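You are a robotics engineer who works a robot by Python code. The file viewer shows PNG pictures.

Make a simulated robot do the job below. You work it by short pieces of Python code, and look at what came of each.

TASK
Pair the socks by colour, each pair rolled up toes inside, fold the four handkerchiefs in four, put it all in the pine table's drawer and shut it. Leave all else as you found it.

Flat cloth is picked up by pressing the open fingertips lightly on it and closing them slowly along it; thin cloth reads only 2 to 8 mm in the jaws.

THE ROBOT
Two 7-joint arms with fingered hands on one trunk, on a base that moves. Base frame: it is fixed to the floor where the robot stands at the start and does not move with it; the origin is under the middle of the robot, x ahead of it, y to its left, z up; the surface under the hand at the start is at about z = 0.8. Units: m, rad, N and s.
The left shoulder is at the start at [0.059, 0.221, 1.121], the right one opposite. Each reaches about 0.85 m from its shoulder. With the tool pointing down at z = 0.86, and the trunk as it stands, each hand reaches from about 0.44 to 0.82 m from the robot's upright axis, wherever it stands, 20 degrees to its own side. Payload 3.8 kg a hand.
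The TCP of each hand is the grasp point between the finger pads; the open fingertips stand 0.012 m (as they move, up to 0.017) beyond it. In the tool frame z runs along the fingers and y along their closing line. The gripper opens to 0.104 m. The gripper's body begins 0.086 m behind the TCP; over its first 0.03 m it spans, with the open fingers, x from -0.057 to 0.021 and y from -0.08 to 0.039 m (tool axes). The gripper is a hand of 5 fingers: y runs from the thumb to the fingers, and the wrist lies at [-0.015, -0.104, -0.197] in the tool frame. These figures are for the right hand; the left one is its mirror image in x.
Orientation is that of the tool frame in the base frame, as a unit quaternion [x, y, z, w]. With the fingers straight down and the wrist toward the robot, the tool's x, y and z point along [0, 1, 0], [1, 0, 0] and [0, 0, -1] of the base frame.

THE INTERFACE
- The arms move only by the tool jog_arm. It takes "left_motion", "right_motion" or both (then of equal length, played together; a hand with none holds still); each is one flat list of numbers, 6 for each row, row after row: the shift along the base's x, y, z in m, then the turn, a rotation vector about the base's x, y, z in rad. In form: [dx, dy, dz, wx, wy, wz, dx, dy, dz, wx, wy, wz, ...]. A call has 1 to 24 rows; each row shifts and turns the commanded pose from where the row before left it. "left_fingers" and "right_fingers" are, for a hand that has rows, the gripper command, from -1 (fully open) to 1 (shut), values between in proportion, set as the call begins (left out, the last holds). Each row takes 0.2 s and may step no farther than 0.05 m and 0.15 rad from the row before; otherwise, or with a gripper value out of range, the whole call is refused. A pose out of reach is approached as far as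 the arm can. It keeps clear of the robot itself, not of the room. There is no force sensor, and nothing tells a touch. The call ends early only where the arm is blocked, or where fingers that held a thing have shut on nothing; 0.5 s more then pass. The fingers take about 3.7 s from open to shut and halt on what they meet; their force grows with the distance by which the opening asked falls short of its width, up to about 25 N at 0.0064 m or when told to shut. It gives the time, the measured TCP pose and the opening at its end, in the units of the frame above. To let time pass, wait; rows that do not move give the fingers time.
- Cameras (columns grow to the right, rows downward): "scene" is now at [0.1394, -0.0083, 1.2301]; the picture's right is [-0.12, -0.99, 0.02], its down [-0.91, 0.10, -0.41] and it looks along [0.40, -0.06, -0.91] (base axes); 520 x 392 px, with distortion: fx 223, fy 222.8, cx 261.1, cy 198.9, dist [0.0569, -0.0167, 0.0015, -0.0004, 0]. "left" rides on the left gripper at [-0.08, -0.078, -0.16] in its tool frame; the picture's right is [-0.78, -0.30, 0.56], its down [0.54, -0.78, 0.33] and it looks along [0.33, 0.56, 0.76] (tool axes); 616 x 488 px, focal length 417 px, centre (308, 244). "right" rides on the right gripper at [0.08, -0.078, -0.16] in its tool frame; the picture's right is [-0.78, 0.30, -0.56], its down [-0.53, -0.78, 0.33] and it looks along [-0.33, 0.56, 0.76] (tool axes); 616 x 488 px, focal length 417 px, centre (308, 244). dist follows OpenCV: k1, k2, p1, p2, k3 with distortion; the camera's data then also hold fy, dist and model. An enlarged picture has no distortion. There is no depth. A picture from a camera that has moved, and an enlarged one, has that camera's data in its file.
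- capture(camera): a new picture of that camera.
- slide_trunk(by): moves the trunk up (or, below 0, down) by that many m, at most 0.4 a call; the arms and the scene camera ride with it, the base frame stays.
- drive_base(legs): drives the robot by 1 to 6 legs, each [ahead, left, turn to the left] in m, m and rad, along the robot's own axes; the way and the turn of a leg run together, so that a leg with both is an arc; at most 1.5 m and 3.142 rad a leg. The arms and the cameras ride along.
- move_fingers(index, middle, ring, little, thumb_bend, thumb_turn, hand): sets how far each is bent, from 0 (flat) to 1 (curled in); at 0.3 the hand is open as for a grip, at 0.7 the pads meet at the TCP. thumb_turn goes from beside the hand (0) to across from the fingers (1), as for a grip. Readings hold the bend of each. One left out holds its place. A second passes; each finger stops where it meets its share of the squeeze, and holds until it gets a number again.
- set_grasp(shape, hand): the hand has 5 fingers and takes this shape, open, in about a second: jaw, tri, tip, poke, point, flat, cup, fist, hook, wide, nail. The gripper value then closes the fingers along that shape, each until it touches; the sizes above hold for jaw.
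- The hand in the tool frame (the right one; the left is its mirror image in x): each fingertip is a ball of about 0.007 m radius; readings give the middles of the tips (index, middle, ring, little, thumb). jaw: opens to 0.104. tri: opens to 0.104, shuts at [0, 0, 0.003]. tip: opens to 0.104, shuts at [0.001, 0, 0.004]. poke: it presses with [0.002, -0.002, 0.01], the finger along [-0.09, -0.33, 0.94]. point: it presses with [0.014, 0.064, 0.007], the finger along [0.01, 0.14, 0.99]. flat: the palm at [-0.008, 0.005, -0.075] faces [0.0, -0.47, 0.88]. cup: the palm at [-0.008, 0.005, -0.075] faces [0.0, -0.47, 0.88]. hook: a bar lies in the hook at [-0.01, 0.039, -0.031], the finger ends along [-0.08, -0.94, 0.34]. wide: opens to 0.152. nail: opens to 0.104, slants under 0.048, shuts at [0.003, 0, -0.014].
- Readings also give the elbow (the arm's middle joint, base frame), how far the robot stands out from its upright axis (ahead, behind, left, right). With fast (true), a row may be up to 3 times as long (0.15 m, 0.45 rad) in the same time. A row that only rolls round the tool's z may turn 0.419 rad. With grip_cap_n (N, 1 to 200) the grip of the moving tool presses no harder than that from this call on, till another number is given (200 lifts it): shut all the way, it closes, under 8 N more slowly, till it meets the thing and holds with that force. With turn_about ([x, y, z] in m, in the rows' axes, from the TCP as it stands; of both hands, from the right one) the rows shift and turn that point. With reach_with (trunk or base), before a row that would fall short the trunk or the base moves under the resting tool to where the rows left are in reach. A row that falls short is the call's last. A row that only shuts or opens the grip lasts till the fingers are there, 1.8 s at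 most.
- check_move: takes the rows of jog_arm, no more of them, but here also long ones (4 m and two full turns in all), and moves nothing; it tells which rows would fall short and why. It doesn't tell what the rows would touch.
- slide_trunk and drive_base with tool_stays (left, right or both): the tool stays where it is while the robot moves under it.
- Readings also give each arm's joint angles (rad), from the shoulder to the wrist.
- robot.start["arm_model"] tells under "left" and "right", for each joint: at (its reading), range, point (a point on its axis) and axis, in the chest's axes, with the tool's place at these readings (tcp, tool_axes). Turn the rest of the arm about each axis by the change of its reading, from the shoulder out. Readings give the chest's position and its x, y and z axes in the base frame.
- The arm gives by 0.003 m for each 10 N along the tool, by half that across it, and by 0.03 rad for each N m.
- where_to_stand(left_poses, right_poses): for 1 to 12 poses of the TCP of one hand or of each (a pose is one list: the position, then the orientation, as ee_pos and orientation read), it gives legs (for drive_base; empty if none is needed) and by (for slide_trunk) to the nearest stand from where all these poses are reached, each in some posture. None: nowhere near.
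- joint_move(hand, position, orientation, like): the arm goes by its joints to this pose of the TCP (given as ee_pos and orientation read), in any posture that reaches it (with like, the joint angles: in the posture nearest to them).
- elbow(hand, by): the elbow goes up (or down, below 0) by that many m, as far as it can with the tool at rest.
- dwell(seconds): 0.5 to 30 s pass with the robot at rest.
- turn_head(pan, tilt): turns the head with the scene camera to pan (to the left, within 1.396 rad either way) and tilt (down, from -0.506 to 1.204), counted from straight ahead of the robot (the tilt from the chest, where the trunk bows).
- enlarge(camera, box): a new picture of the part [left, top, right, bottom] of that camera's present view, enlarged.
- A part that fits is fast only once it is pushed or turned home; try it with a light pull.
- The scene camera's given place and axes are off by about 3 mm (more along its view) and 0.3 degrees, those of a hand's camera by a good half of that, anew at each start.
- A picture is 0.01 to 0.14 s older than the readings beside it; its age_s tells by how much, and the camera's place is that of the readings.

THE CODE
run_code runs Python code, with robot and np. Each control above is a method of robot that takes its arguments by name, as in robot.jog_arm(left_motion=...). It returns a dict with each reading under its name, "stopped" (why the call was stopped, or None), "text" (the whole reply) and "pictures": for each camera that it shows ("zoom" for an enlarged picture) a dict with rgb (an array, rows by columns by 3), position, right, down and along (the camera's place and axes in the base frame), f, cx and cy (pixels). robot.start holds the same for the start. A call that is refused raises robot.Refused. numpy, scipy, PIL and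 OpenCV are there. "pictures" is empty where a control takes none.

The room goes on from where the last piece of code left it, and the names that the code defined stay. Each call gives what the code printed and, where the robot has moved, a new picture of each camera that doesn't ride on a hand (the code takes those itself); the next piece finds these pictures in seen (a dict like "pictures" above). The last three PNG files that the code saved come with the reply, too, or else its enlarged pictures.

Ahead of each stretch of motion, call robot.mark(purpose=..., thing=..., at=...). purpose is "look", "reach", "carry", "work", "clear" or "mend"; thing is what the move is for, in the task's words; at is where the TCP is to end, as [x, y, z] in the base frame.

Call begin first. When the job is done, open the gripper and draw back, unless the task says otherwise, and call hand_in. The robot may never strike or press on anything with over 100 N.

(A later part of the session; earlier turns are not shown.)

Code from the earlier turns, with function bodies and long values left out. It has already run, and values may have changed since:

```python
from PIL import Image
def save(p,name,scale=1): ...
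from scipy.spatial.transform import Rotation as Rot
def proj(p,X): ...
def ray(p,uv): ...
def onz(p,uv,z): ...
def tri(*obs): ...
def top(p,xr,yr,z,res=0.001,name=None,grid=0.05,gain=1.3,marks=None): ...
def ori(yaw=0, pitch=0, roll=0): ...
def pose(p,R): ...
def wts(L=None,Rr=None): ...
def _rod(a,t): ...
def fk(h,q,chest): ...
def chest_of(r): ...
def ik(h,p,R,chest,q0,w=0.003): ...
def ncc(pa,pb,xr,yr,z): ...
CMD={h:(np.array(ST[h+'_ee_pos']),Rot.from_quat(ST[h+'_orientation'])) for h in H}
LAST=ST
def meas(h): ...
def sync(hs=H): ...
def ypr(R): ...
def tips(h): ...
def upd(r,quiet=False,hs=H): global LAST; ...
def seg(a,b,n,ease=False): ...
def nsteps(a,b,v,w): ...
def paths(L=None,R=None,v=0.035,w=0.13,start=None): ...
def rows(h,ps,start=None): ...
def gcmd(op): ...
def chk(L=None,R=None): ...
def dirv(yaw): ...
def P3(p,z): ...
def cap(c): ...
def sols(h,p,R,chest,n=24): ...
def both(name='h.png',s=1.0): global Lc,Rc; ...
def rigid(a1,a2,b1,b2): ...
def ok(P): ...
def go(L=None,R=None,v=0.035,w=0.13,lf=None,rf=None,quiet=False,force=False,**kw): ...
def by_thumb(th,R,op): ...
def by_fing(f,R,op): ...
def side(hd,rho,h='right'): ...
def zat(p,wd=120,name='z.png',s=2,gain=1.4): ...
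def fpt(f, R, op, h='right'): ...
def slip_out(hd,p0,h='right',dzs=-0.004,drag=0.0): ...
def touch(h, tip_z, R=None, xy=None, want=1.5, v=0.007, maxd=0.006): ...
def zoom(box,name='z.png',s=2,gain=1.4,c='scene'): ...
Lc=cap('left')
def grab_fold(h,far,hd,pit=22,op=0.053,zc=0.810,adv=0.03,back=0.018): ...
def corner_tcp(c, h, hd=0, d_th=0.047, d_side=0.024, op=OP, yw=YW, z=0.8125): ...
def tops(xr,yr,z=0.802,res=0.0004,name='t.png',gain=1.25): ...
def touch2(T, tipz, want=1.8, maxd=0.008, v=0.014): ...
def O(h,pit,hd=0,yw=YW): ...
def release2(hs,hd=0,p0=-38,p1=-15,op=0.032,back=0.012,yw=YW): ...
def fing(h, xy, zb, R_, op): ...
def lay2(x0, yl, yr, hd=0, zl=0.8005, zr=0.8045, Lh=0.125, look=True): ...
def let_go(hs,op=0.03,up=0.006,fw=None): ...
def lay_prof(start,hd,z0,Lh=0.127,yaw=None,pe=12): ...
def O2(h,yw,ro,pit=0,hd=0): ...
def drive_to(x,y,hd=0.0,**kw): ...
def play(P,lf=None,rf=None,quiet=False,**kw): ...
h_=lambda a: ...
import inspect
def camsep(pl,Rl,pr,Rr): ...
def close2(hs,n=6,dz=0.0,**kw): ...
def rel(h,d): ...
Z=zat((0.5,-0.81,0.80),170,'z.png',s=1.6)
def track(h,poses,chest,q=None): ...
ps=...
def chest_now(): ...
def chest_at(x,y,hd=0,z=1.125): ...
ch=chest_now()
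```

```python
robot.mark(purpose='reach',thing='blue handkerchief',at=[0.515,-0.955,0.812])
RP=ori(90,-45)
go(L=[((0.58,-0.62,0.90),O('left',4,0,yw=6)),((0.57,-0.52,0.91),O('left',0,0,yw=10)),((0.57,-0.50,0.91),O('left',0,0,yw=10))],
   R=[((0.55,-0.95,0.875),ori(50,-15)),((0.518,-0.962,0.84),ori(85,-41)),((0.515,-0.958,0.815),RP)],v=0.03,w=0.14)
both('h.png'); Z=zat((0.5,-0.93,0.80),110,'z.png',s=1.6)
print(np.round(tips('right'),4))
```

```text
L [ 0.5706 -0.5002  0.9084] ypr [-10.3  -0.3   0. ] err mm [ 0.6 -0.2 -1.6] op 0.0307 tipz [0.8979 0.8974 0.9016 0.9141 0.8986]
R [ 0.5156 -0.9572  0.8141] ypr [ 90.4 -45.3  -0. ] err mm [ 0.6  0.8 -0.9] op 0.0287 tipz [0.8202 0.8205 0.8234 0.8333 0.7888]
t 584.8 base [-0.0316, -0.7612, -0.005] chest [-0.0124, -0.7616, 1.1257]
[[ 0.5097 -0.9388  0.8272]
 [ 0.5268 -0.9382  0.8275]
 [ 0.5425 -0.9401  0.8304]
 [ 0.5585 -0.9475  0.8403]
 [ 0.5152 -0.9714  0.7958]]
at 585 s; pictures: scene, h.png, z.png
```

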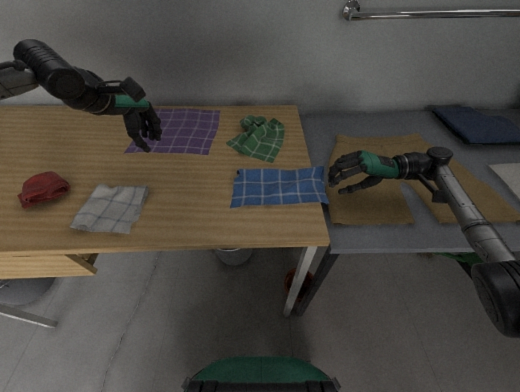

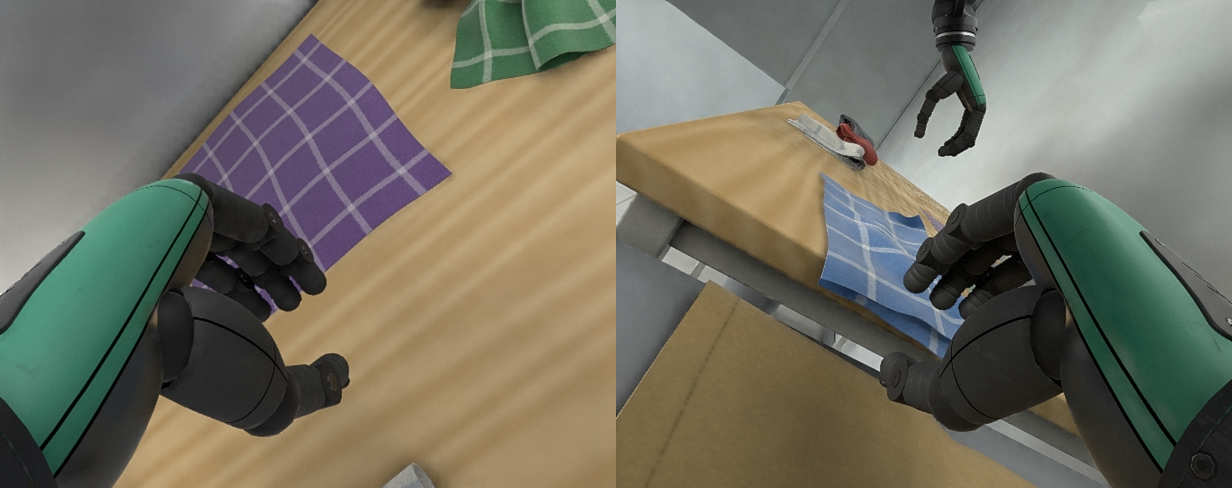

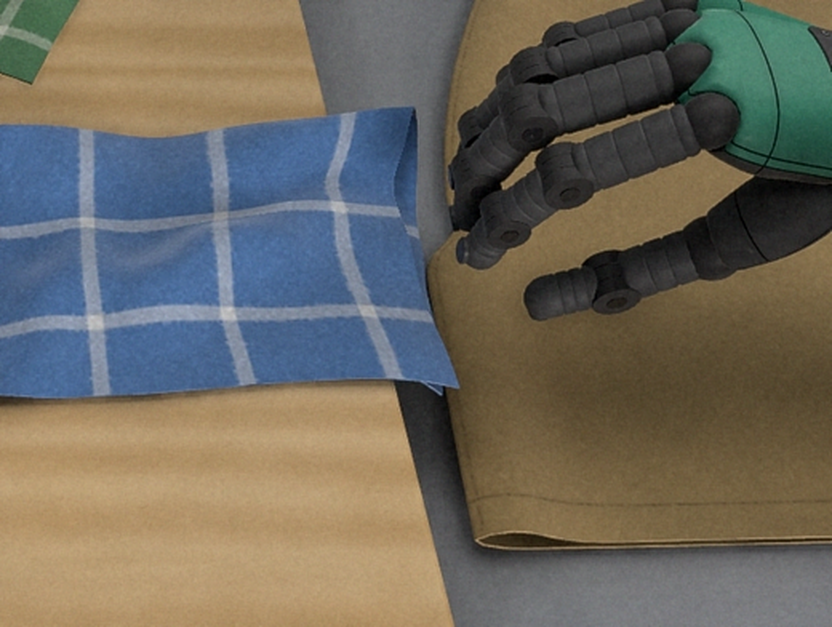

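```python
ZR=zoom([170,230,370,388],'zr.png',s=1.6,gain=1.3,c='right'); print(ZR['rgb'].shape)
```

```text
(488, 616, 3)
at 585 s; pictures: zr.png
```

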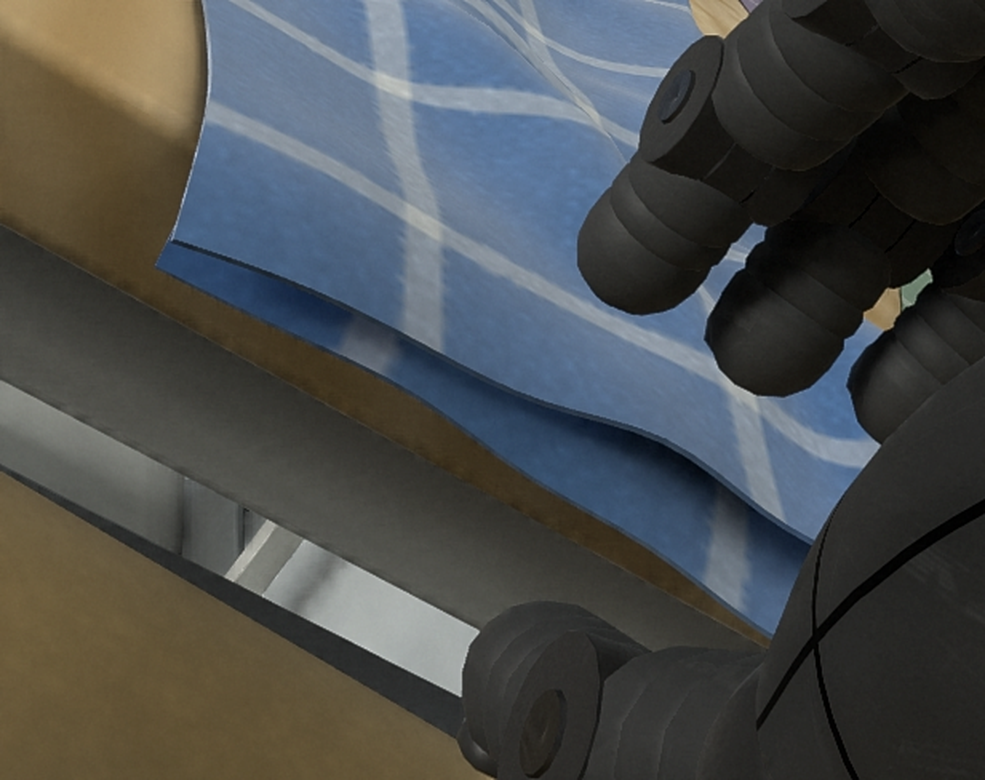

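```python
def T2(a,b,s=1.6): 
    X,e=tri((Z,np.array(a)/s),(ZR,np.array(b)/s)); return np.round(X,4),np.round(e,4)
print('top corner',T2((459,388),(173,240)))
print('bot corner',T2((443,395),(158,267)))
print('top stripe1',T2((431,315),(424,345)))
print('top stripe2',T2((401,212),(768,513)))
print('bot stripe2',T2((418,232),(726,600)))
# bottom edge rays on plane y=-0.928
def ony(p,uv,y):
    d=ray(p,uv); return p['position']+d*(y-p['position'][1])/d[1]
for uv in [(365,365),(440,415),(530,480),(640,545)]: print(np.round(ony(ZR,np.array(uv)/1.6,-0.928),4))
print('table edge',np.round(ony(ZR,np.array((0,35))/1.6,-0.912),4),np.round(ony(ZR,np.array((190,140))/1.6,-0.911),4),np.round(ony(ZR,np.array((0,220))/1.6,-0.912),4))
```

```text
top corner (array([ 0.4712, -0.9357,  0.7996]), array([0.0016, 0.0016]))
bot corner (array([ 0.4723, -0.9316,  0.7947]), array([0.0018, 0.0018]))
top stripe1 (array([ 0.5002, -0.9312,  0.8023]), array([0.0009, 0.0009]))
top stripe2 (array([ 0.5457, -0.9282,  0.8054]), array([0.0006, 0.0006]))
bot stripe2 (array([ 0.544 , -0.9359,  0.797 ]), array([0.0008, 0.0008]))
[ 0.4981 -0.928   0.7966]
[ 0.5082 -0.928   0.7961]
[ 0.521  -0.928   0.7949]
[ 0.5363 -0.928   0.7949]
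table edge [ 0.4497 -0.912   0.8013] [ 0.4723 -0.911   0.8021] [ 0.4607 -0.912   0.7838]
at 585 s; pictures: none, as the robot has not moved
```

```python
op=0.04
go(R=[(by_thumb((0.514,-0.950,0.7865),RP,op),RP),(by_thumb((0.514,-0.9215,0.7865),RP,op),RP)],v=0.012,rf=gcmd(op))
print(np.round(tips('right'),4))
Z=zat((0.5,-0.93,0.80),90,'z.png',s=1.6); ZR=zoom([190,220,390,378],'zr.png',s=1.4,gain=1.3,c='right')
```

```text
R [ 0.5138 -0.9044  0.8066] ypr [ 90.1 -45.    0.1] err mm [-0.2  0.1 -1.1] op 0.0377 tipz [0.8155 0.8167 0.8185 0.8291 0.7774]
t 586.3 base [-0.0316, -0.7612, -0.005] chest [-0.0123, -0.7613, 1.1256]
[[ 0.508  -0.8826  0.8225]
 [ 0.5253 -0.8829  0.8237]
 [ 0.5406 -0.8851  0.8255]
 [ 0.557  -0.8914  0.8361]
 [ 0.5135 -0.9221  0.7844]]
at 586 s; pictures: scene, z.png, zr.png
```

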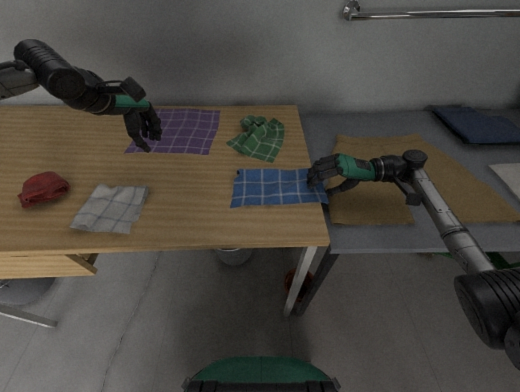

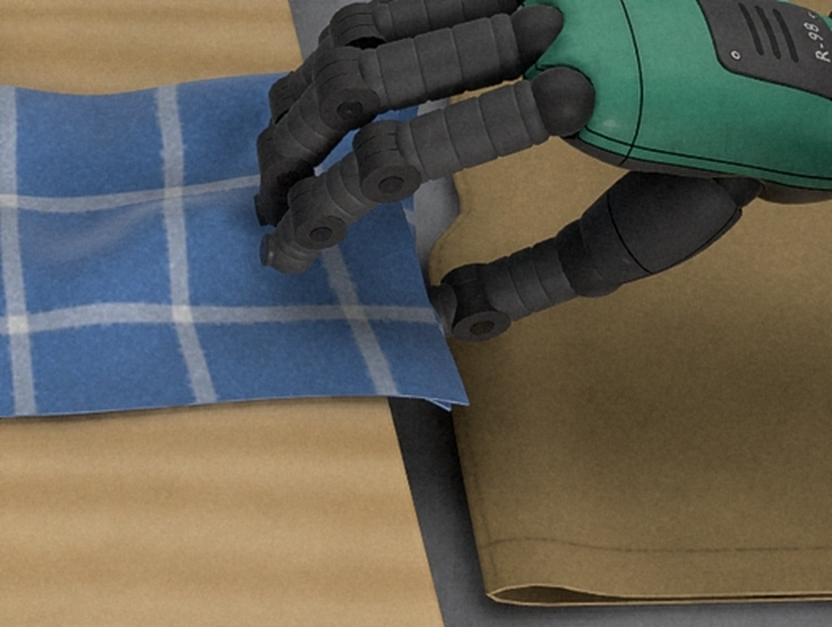

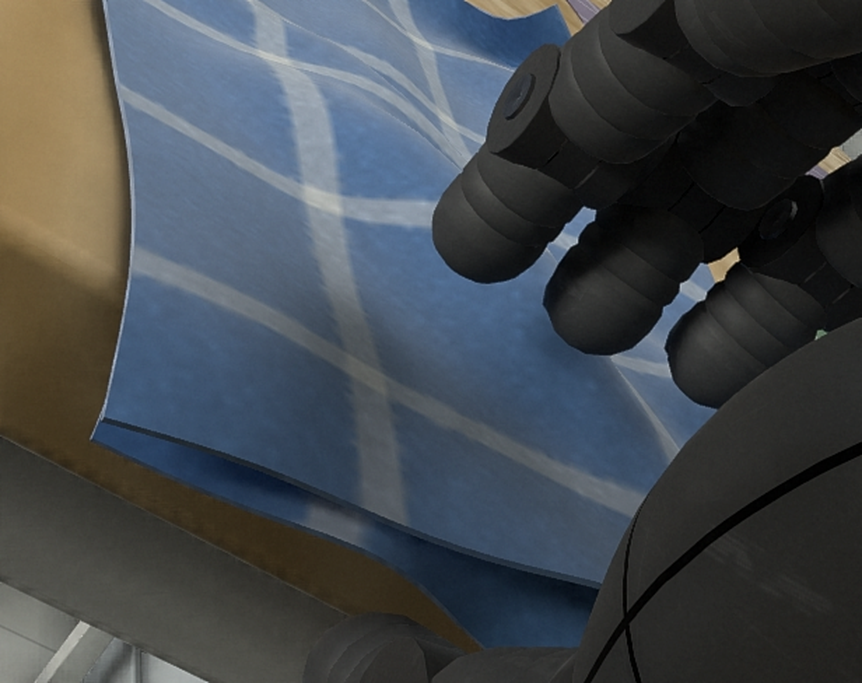

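```python
robot.mark(purpose='reach',thing='blue handkerchief',at=[0.514,-0.911,0.82])
th=[(-0.9212,0.790,0.037),(-0.9208,0.795,0.031),(-0.9203,0.800,0.026),(-0.919,0.805,0.020),(-0.917,0.809,0.014),(-0.915,0.8115,0.009),(-0.914,0.8125,0.004),(-0.914,0.8125,0.002),(-0.914,0.8125,0.002)]
play({'right':[(by_thumb((0.514,y,z),RP,o),RP) for y,z,o in th]},rf=1.0)
print(np.round(tips('right'),4))
Z=zat((0.5,-0.92,0.80),90,'z.png',s=1.6); ZR=zoom([170,240,370,398],'zr.png',s=1.4,gain=1.3,c='right')
```

```text
R [ 0.5148 -0.9104  0.8191] ypr [ 90.2 -45.2   0. ] err mm [ 0.8  0.1 -1.2] op 0.0 tipz [0.8113 0.8119 0.811  0.8223 0.8034]
t 588.4 base [-0.0316, -0.7612, -0.005] chest [-0.0123, -0.7614, 1.1256]
[[ 0.5088 -0.9051  0.8183]
 [ 0.5265 -0.9022  0.8189]
 [ 0.5421 -0.9094  0.818 ]
 [ 0.5576 -0.9174  0.8293]
 [ 0.5149 -0.9121  0.8104]]
at 589 s; pictures: scene, z.png, zr.png
```

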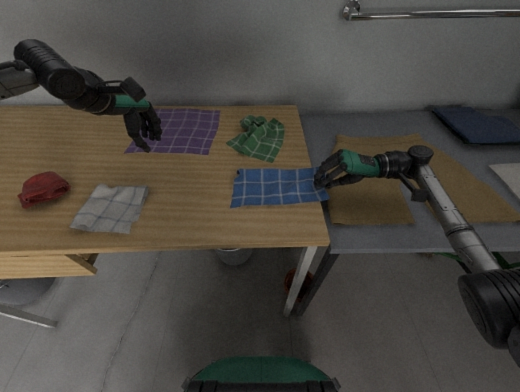

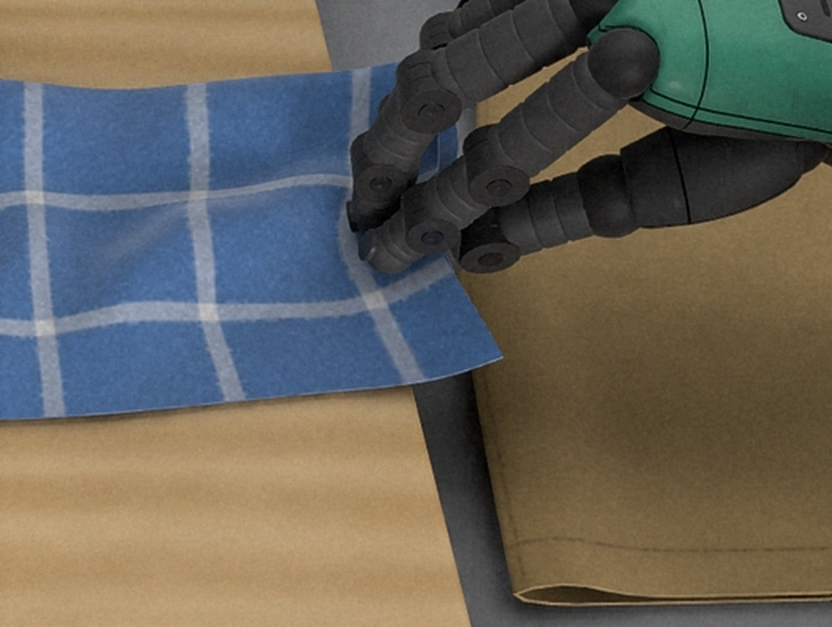

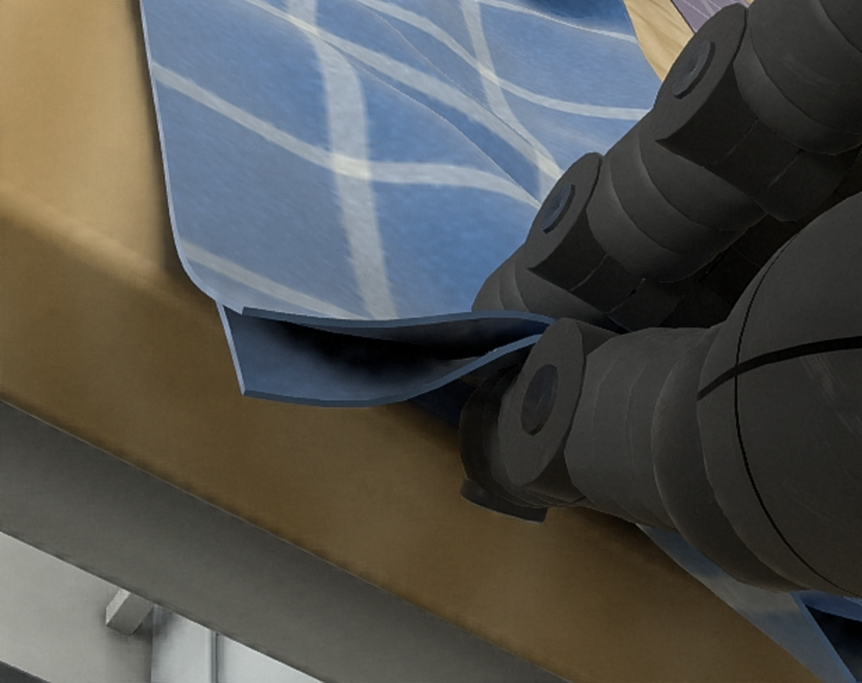

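```python
robot.mark(purpose='work',thing='blue handkerchief',at=[0.51,-0.712,0.828])
arc=[(-0.895,0.853,-35),(-0.86,0.886,-18),(-0.815,0.899,0),(-0.772,0.887,15),(-0.742,0.864,25)]
go(R=[((0.514-0.001*i,y,z),ori(90,p)) for i,(y,z,p) in enumerate(arc)],v=0.02,w=0.12)
Z=zat((0.52,-0.76,0.82),130,'z.png',s=1.6); both('h.png')
```

```text
R [ 0.5113 -0.7416  0.8627] ypr [89.9 25.4 -0. ] err mm [ 1.3  0.4 -1.3] op 0.0 tipz [0.8488 0.8483 0.8545 0.8659 0.8544]
t 591.7 base [-0.0316, -0.7612, -0.005] chest [-0.0121, -0.7611, 1.1252]
at 592 s; pictures: scene, z.png, h.png
```

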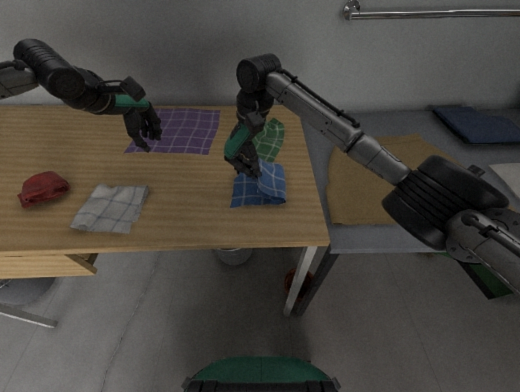

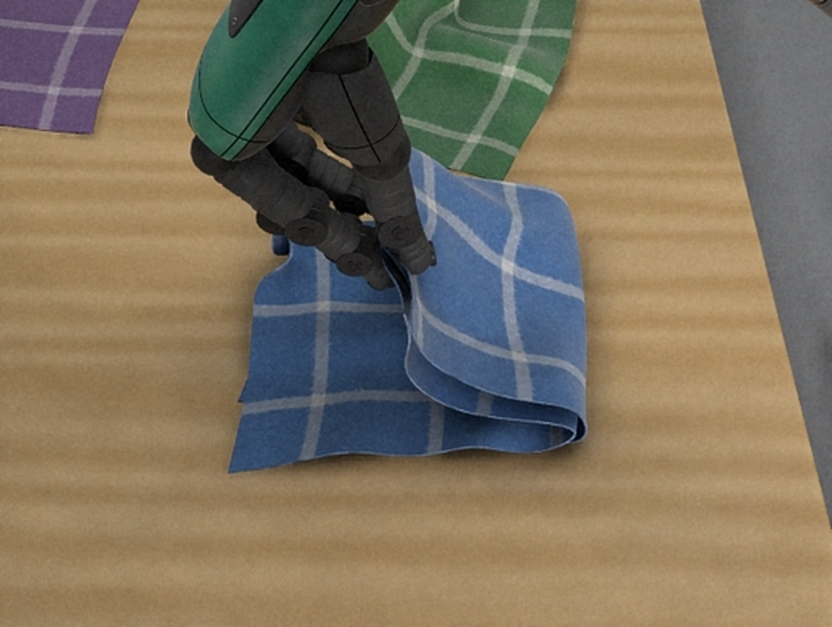

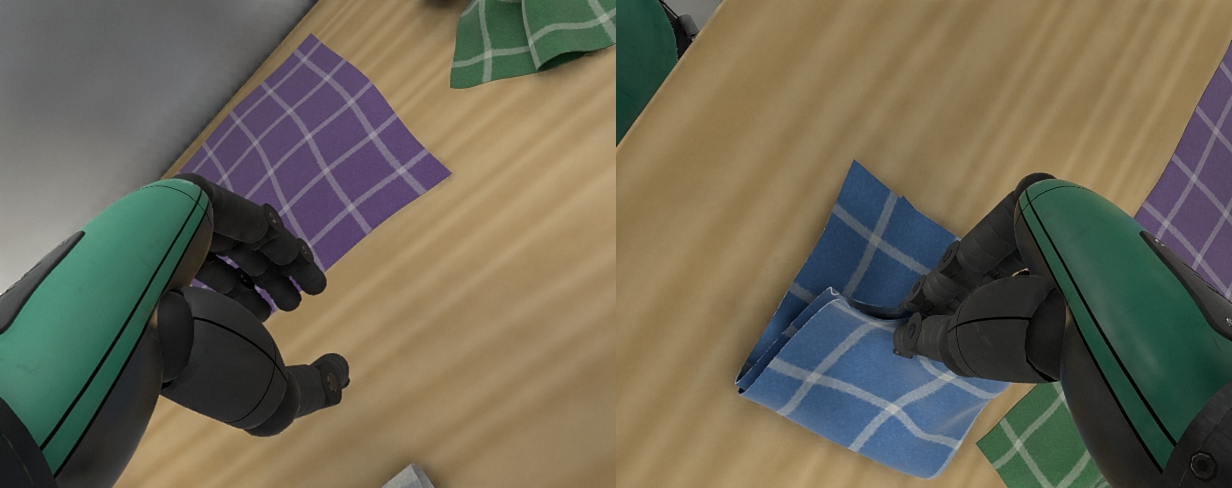

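```python
go(R=[((0.509,-0.722,0.845),ori(90,33)),((0.508,-0.709,0.830),ori(90,40))],v=0.012,w=0.1)
Z=zat((0.52,-0.74,0.81),110,'z.png',s=1.6); Rc=cap('right')
a=top(Z,(0.42,0.63),(-0.85,-0.64),0.808,0.0004,None); b=top(Rc,(0.42,0.63),(-0.85,-0.64),0.808,0.0004,None); Image.fromarray(np.hstack([a,b])).save('t.png')
```

```text
R [ 0.5093 -0.7081  0.8289] ypr [89.9 39.9 -0.1] err mm [ 1.3  0.9 -1.1] op 0.0 tipz [0.8145 0.8139 0.821  0.83   0.8229]
t 593.7 base [-0.0316, -0.7612, -0.005] chest [-0.0121, -0.761, 1.125]
at 594 s; pictures: scene, z.png, t.png
```

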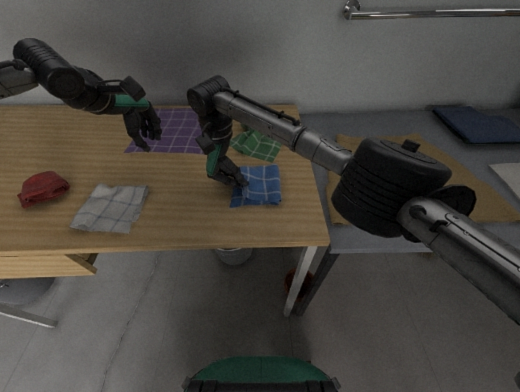

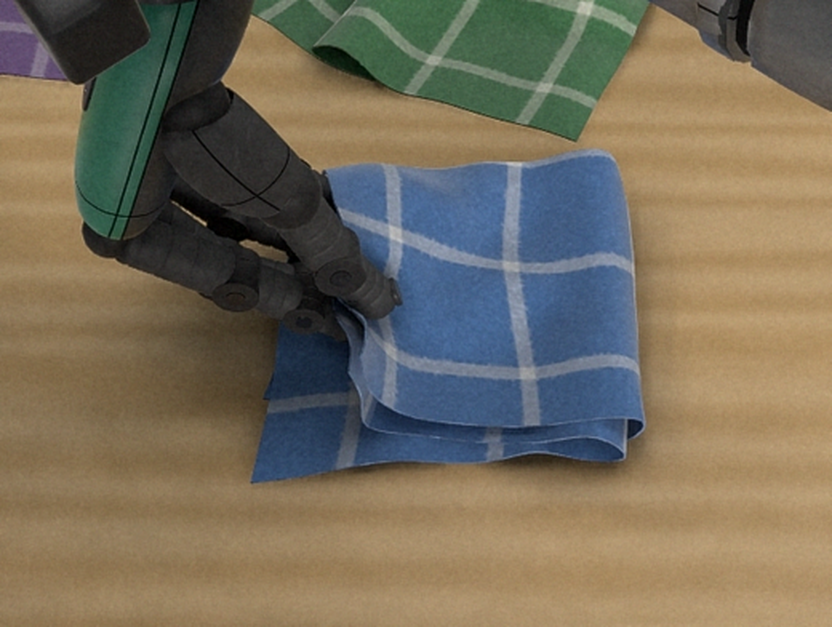

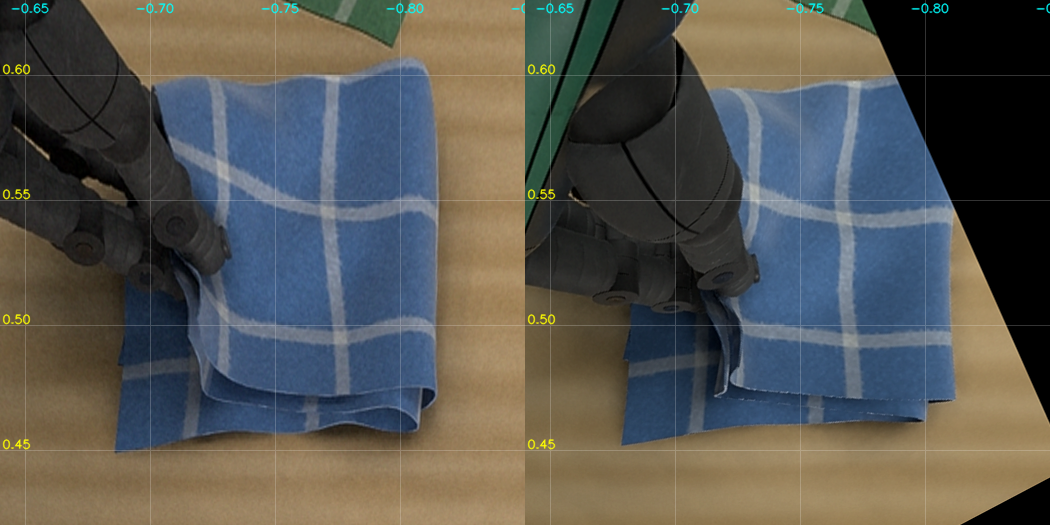

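```python
R40=ori(90,40)
go(R=[((0.506,-0.696,0.830),R40)],v=0.008,quiet=True)
robot.mark(purpose='clear',thing='blue handkerchief',at=[0.51,-0.67,0.87])
f0=tips('right')[:2].mean(0)
ps=[(fpt(f0+[0,dy,dz],R40,o),R40) for dy,dz,o in [(0,0.001,0.001),(0.002,0.001,0.006),(0.007,0.001,0.012),(0.014,0.002,0.017),(0.024,0.004,0.022),(0.034,0.012,0.026),(0.04,0.03,0.026)]]
play({'right':ps},rf=gcmd(0.026))
Z=zat((0.52,-0.74,0.81),110,'z.png',s=1.6); both('h.png')
```

```text
R [ 0.5101 -0.666   0.8657] ypr [89.9 40.  -0.1] err mm [ 0.8  0.8 -1.4] op 0.0275 tipz [0.8426 0.8424 0.8439 0.854  0.8698]
t 598.7 base [-0.0316, -0.7612, -0.005] chest [-0.0125, -0.761, 1.1255]
at 599 s; pictures: scene, z.png, h.png
```

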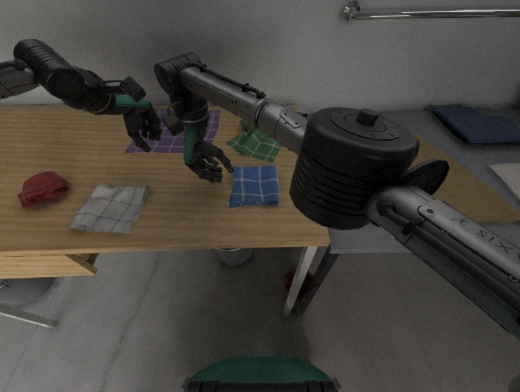

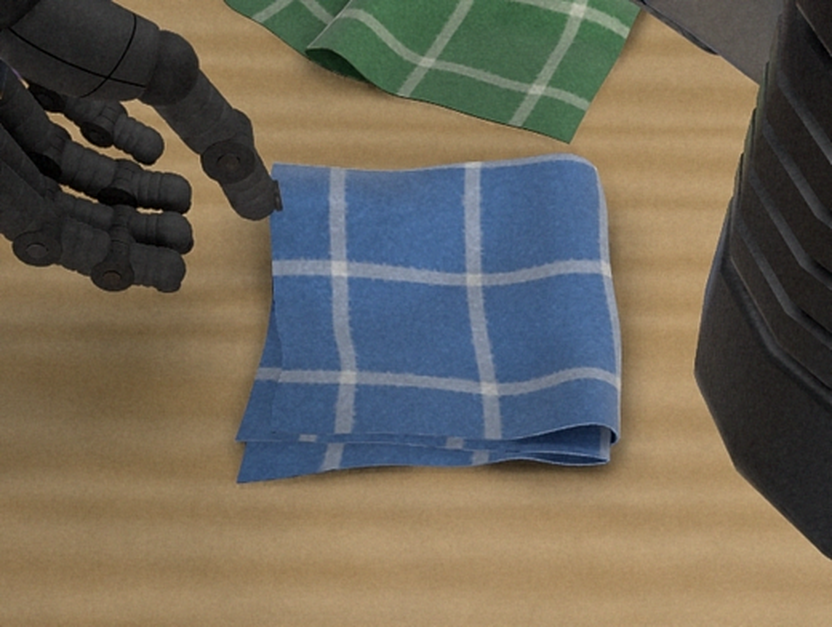

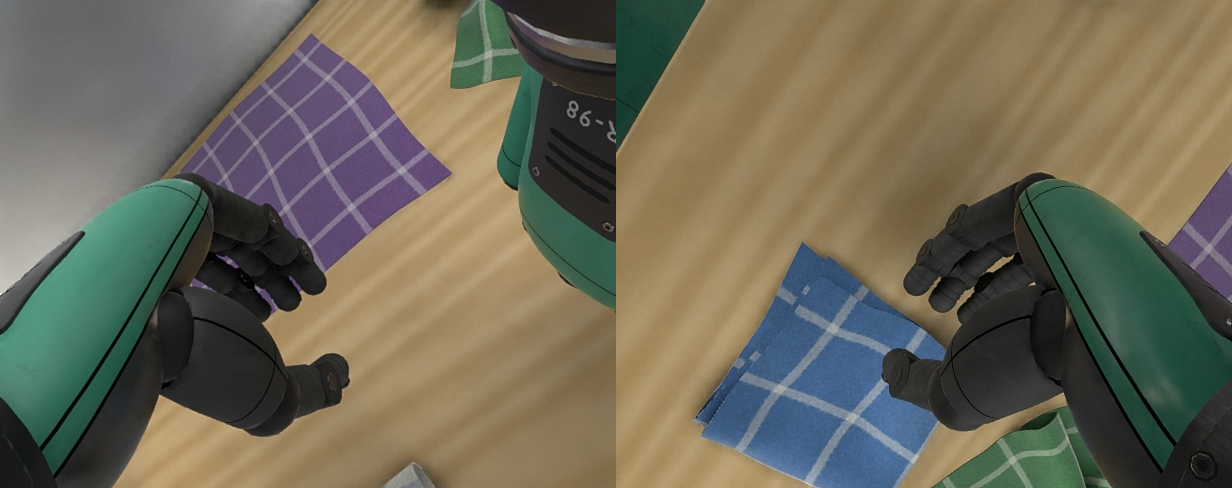

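```python
print(LAST['trunk travel left (down, up)'],LAST['stands out'])
robot.mark(purpose='reach',thing='green handkerchief',at=[0.62,-0.86,0.88])
go(L=[((0.58,-0.52,0.905),ori(-20)),((0.60,-0.58,0.885),ori(-30))],R=[((0.52,-0.72,0.90),ori(60,15)),((0.54,-0.86,0.885),ori(-10))],v=0.035,w=0.14,lf=gcmd(0.042),rf=gcmd(0.042),quiet=True)
drive_to(0.04,-0.761,0)
both('h.png'); Z=zat((0.72,-0.75,0.81),110,'z.png',s=2)
```

```text
[-0.199, 0.257] [0.66, 0.35, 0.54, 0.31]
L [ 0.6729 -0.5805  0.8826] ypr [-29.9   0.   -0.3] err mm [0. 0. 0.] op 0.0412 tipz [0.8716 0.8715 0.8752 0.8876 0.8725]
R [ 0.6132 -0.8595  0.8829] ypr [-10.2   0.1   0.1] err mm [0. 0. 0.] op 0.0418 tipz [0.8718 0.8718 0.875  0.8874 0.8733]
t 603.6 base [0.0418, -0.7594, -0.009] chest [0.0608, -0.7612, 1.1256]
at 604 s; pictures: scene, h.png, z.png
```

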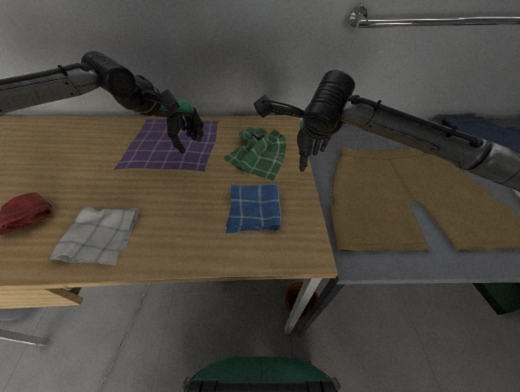

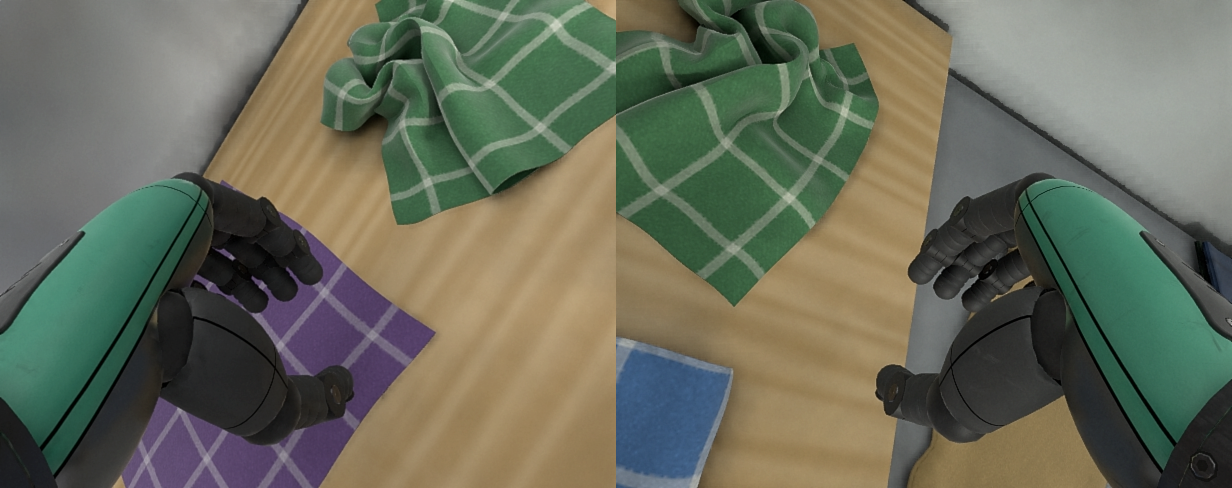

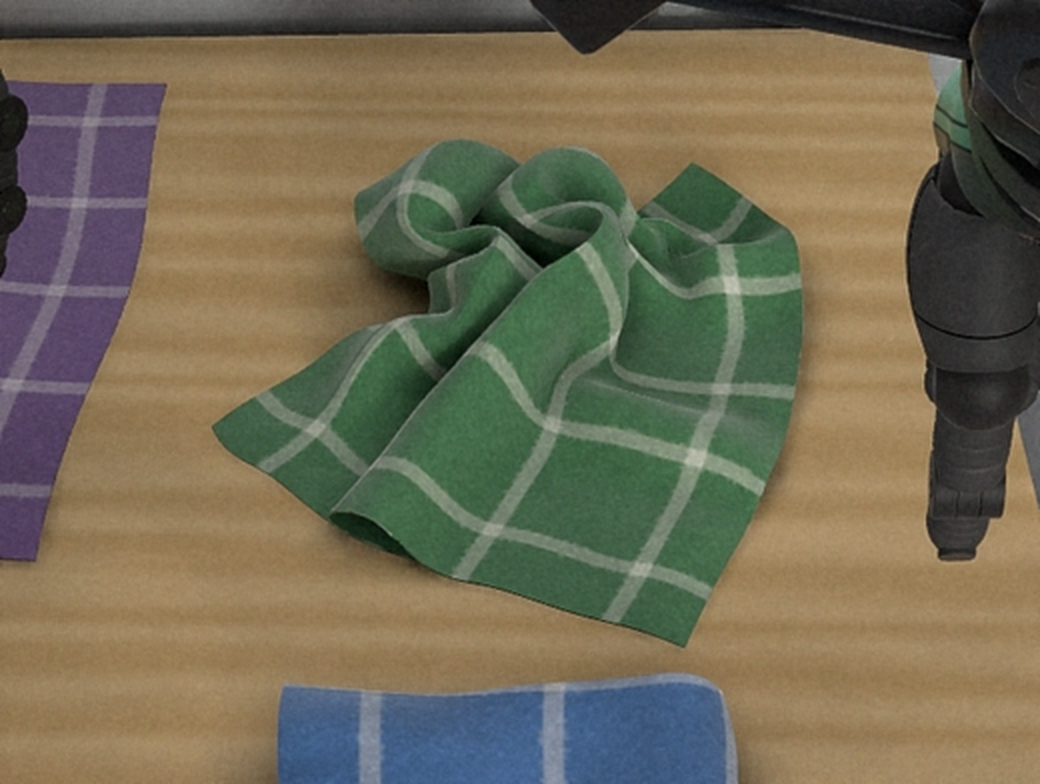

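```python
tops((0.58,0.82),((-0.78,-0.60),(-0.88,-0.70)),0.802,0.0003)
print(onz(Lc,(397,224),0.802),onz(Rc,(734-616,306),0.802),onz(Z,(213/2,429/2),0.802),onz(Z,(686/2,646/2),0.802))
```

```text
[ 0.7119 -0.6515  0.802 ] [ 0.6161 -0.7921  0.802 ] [ 0.7137 -0.6521  0.802 ] [ 0.6188 -0.7979  0.802 ]
at 604 s; pictures: t.png
```

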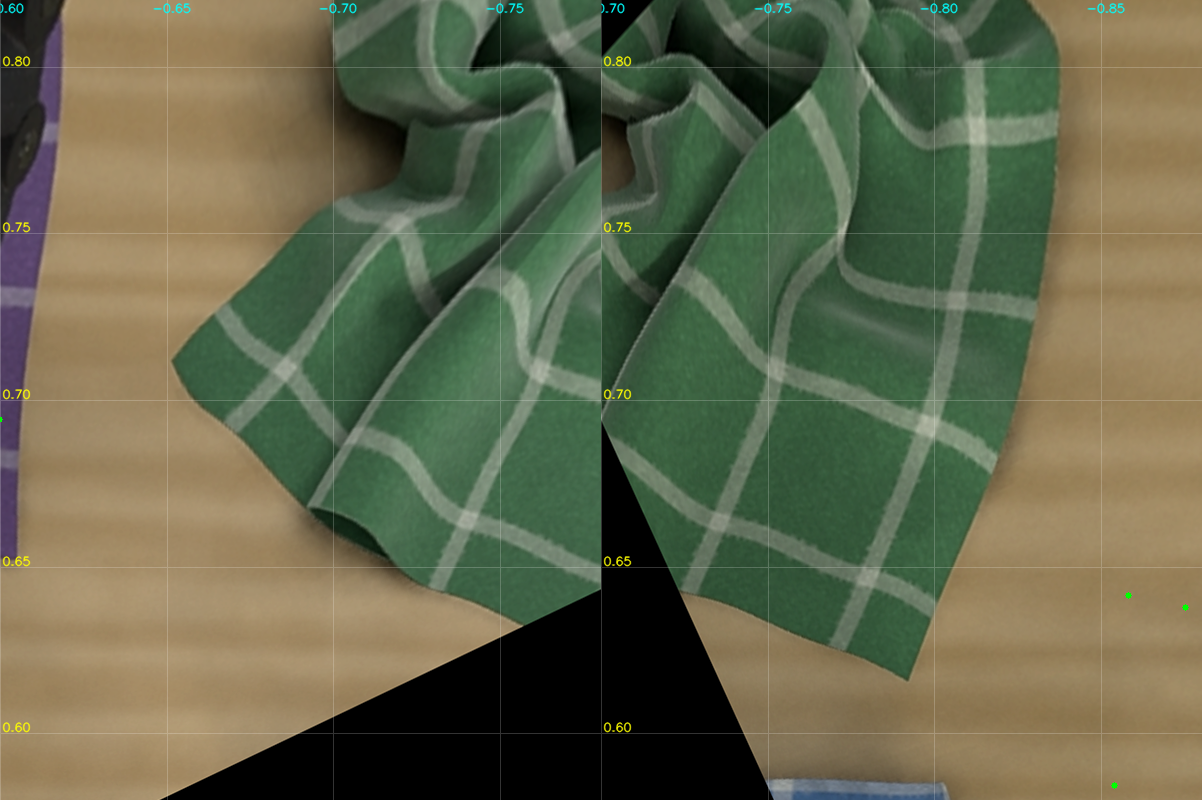

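```python
RR=ori(-19,-1.5); op=0.04
pr=by_thumb((0.6344,-0.7765,0.8125),RR,op); print(pr)
robot.mark(purpose='reach',thing='green handkerchief',at=[float(x) for x in pr])
go(R=[(pr+[0,0,0.03],RR)],v=0.03,rf=gcmd(op),quiet=True)
touch2({'right':(pr[:2],RR)},{'right':0.803},want=2.0)
Rc=cap('right'); zoom([150,190,400,388],'zr.png',s=1.3,gain=1.3,c='right'); print(np.round(tips('right'),4))
```

```text
[ 0.6598 -0.7853  0.8162]
right give 2.2 cmd z 0.8136 tipz [0.8054 0.8055 0.808  0.8214 0.8051]
[[ 0.6866 -0.7893  0.8124]
 [ 0.681  -0.8042  0.8125]
 [ 0.676  -0.82    0.815 ]
 [ 0.6715 -0.8349  0.8284]
 [ 0.6317 -0.776   0.8121]]
at 606 s; pictures: scene, zr.png
```

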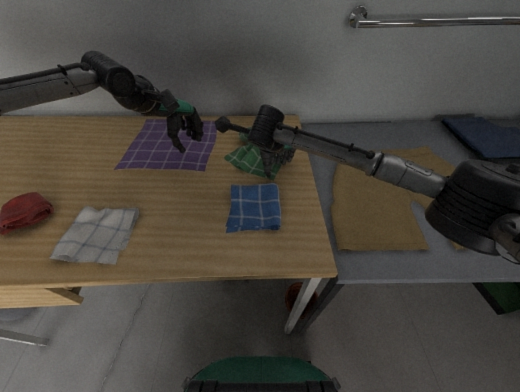

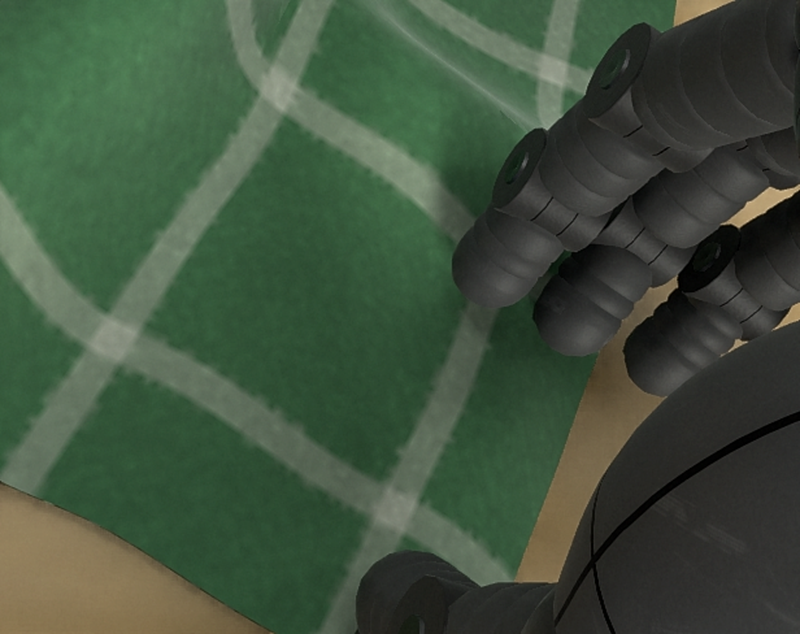

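```python
close2(['right'],9,quiet=True)
zoom([150,220,400,418],'zr.png',s=1.3,gain=1.3,c='right'); print(np.round(tips('right'),4),LAST['right_opening'])
Z=zat((0.68,-0.76,0.81),90,'z.png',s=1.6)
```

```text
[[ 0.665  -0.7829  0.8124]
 [ 0.6564 -0.795   0.8115]
 [ 0.6494 -0.8112  0.8157]
 [ 0.646  -0.8257  0.8274]
 [ 0.6567 -0.7846  0.8137]] 0.0
at 610 s; pictures: scene, zr.png, z.png
```

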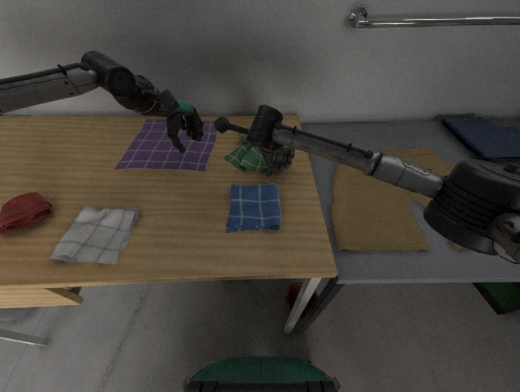

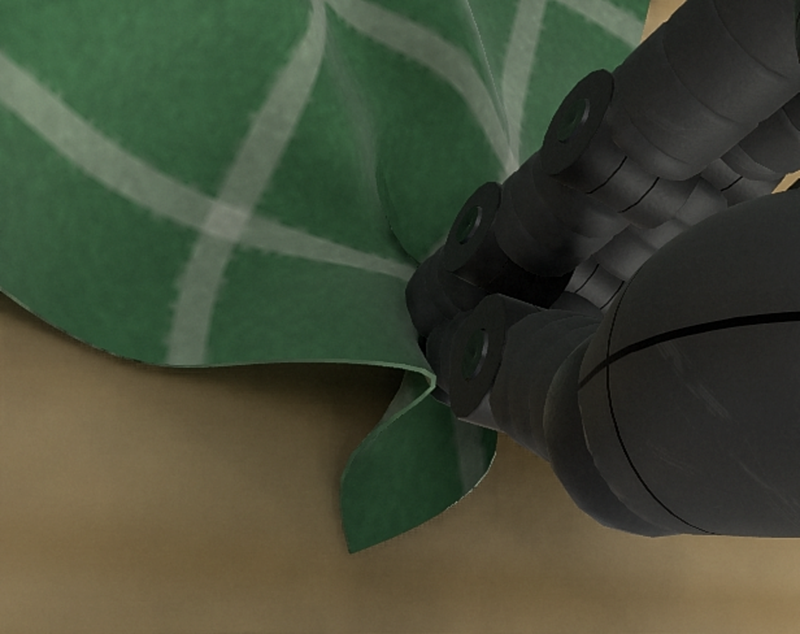

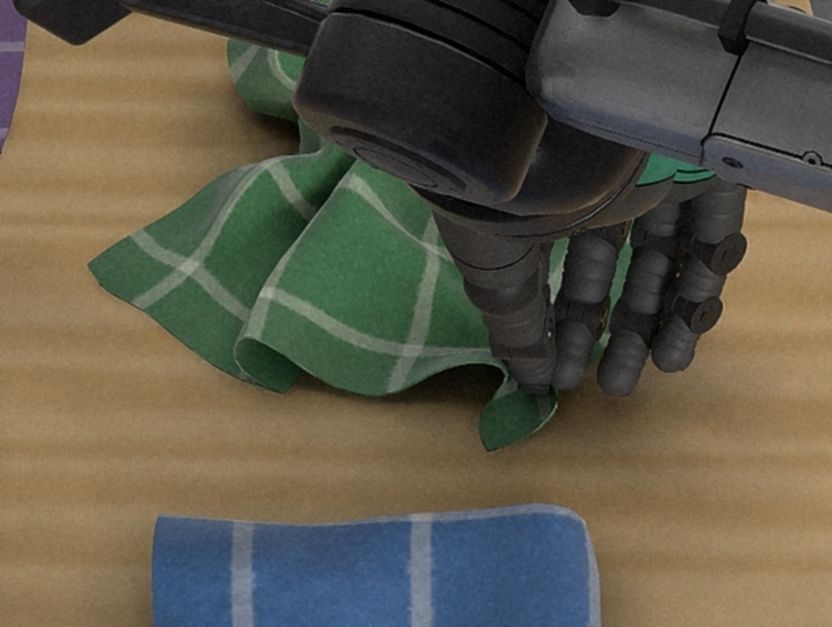

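```python
Lc=cap('left'); print(proj(Lc,np.array([0.657,-0.785,0.812])))
Image.fromarray(np.clip(Lc['rgb']*1.5,0,255).astype('uint8')).save('l.png')
zoom([240,290,350,377],'zr.png',s=1.3,gain=2.2,c='right')
Z=zat((0.655,-0.785,0.815),45,'z.png',s=1.6,gain=2.2)
```

```text
[591.0037  53.4189]
at 610 s; pictures: l.png, zr.png, z.png
```

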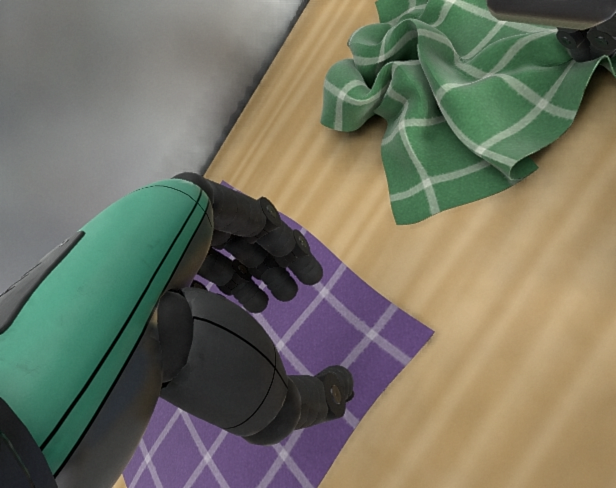

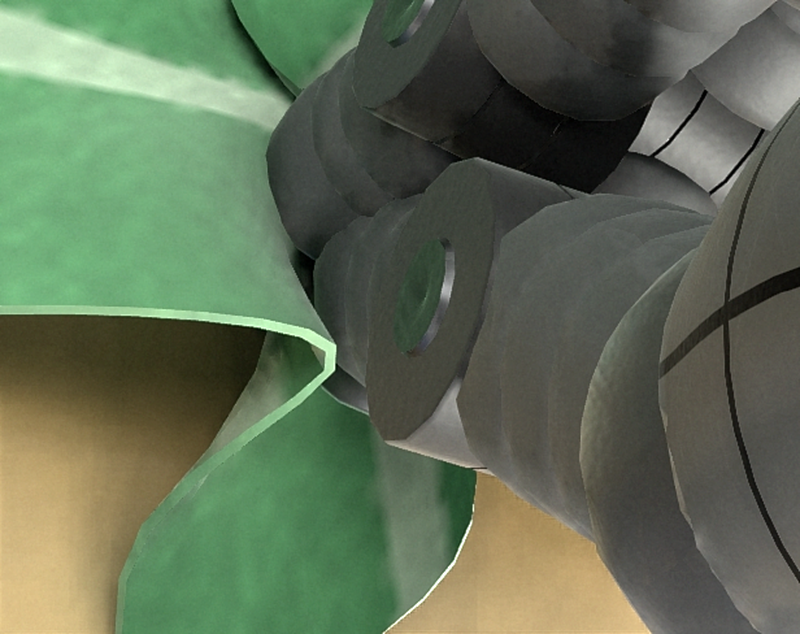

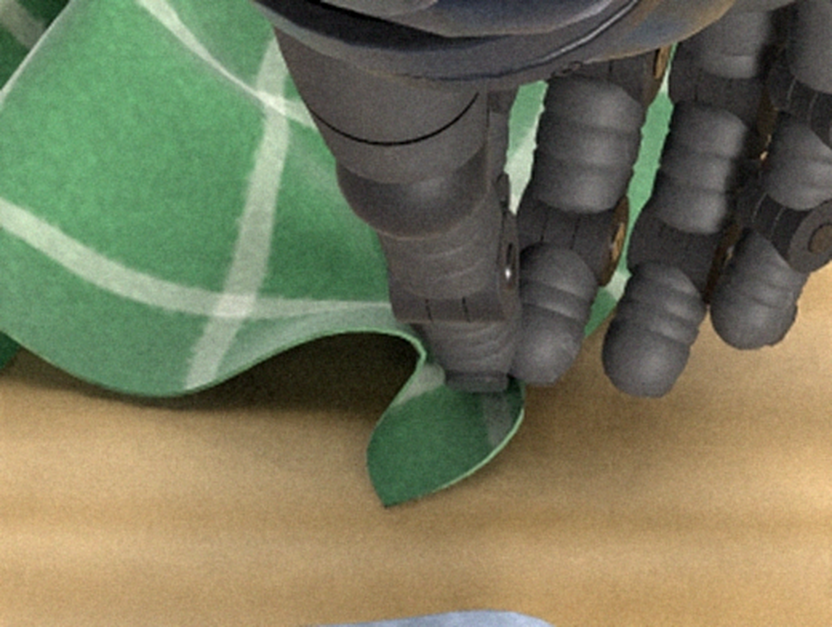

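```python
robot.mark(purpose='work',thing='green handkerchief',at=[0.655,-0.80,0.845])
go(R=[rel('right',[0,0,0.012]),rel('right',[-0.004,-0.012,0.03])],v=0.01)
both('h.png'); Z=zat((0.68,-0.76,0.81),90,'z.png',s=1.6)
```

```text
R [ 0.6548 -0.7967  0.8439] ypr [-19.1  -1.7  -0.1] err mm [-1.   0.6  0.3] op 0.0 tipz [0.8319 0.8326 0.8367 0.8491 0.8338]
t 611.4 base [0.0415, -0.7594, -0.009] chest [0.0594, -0.7613, 1.1255]
at 612 s; pictures: scene, h.png, z.png
```

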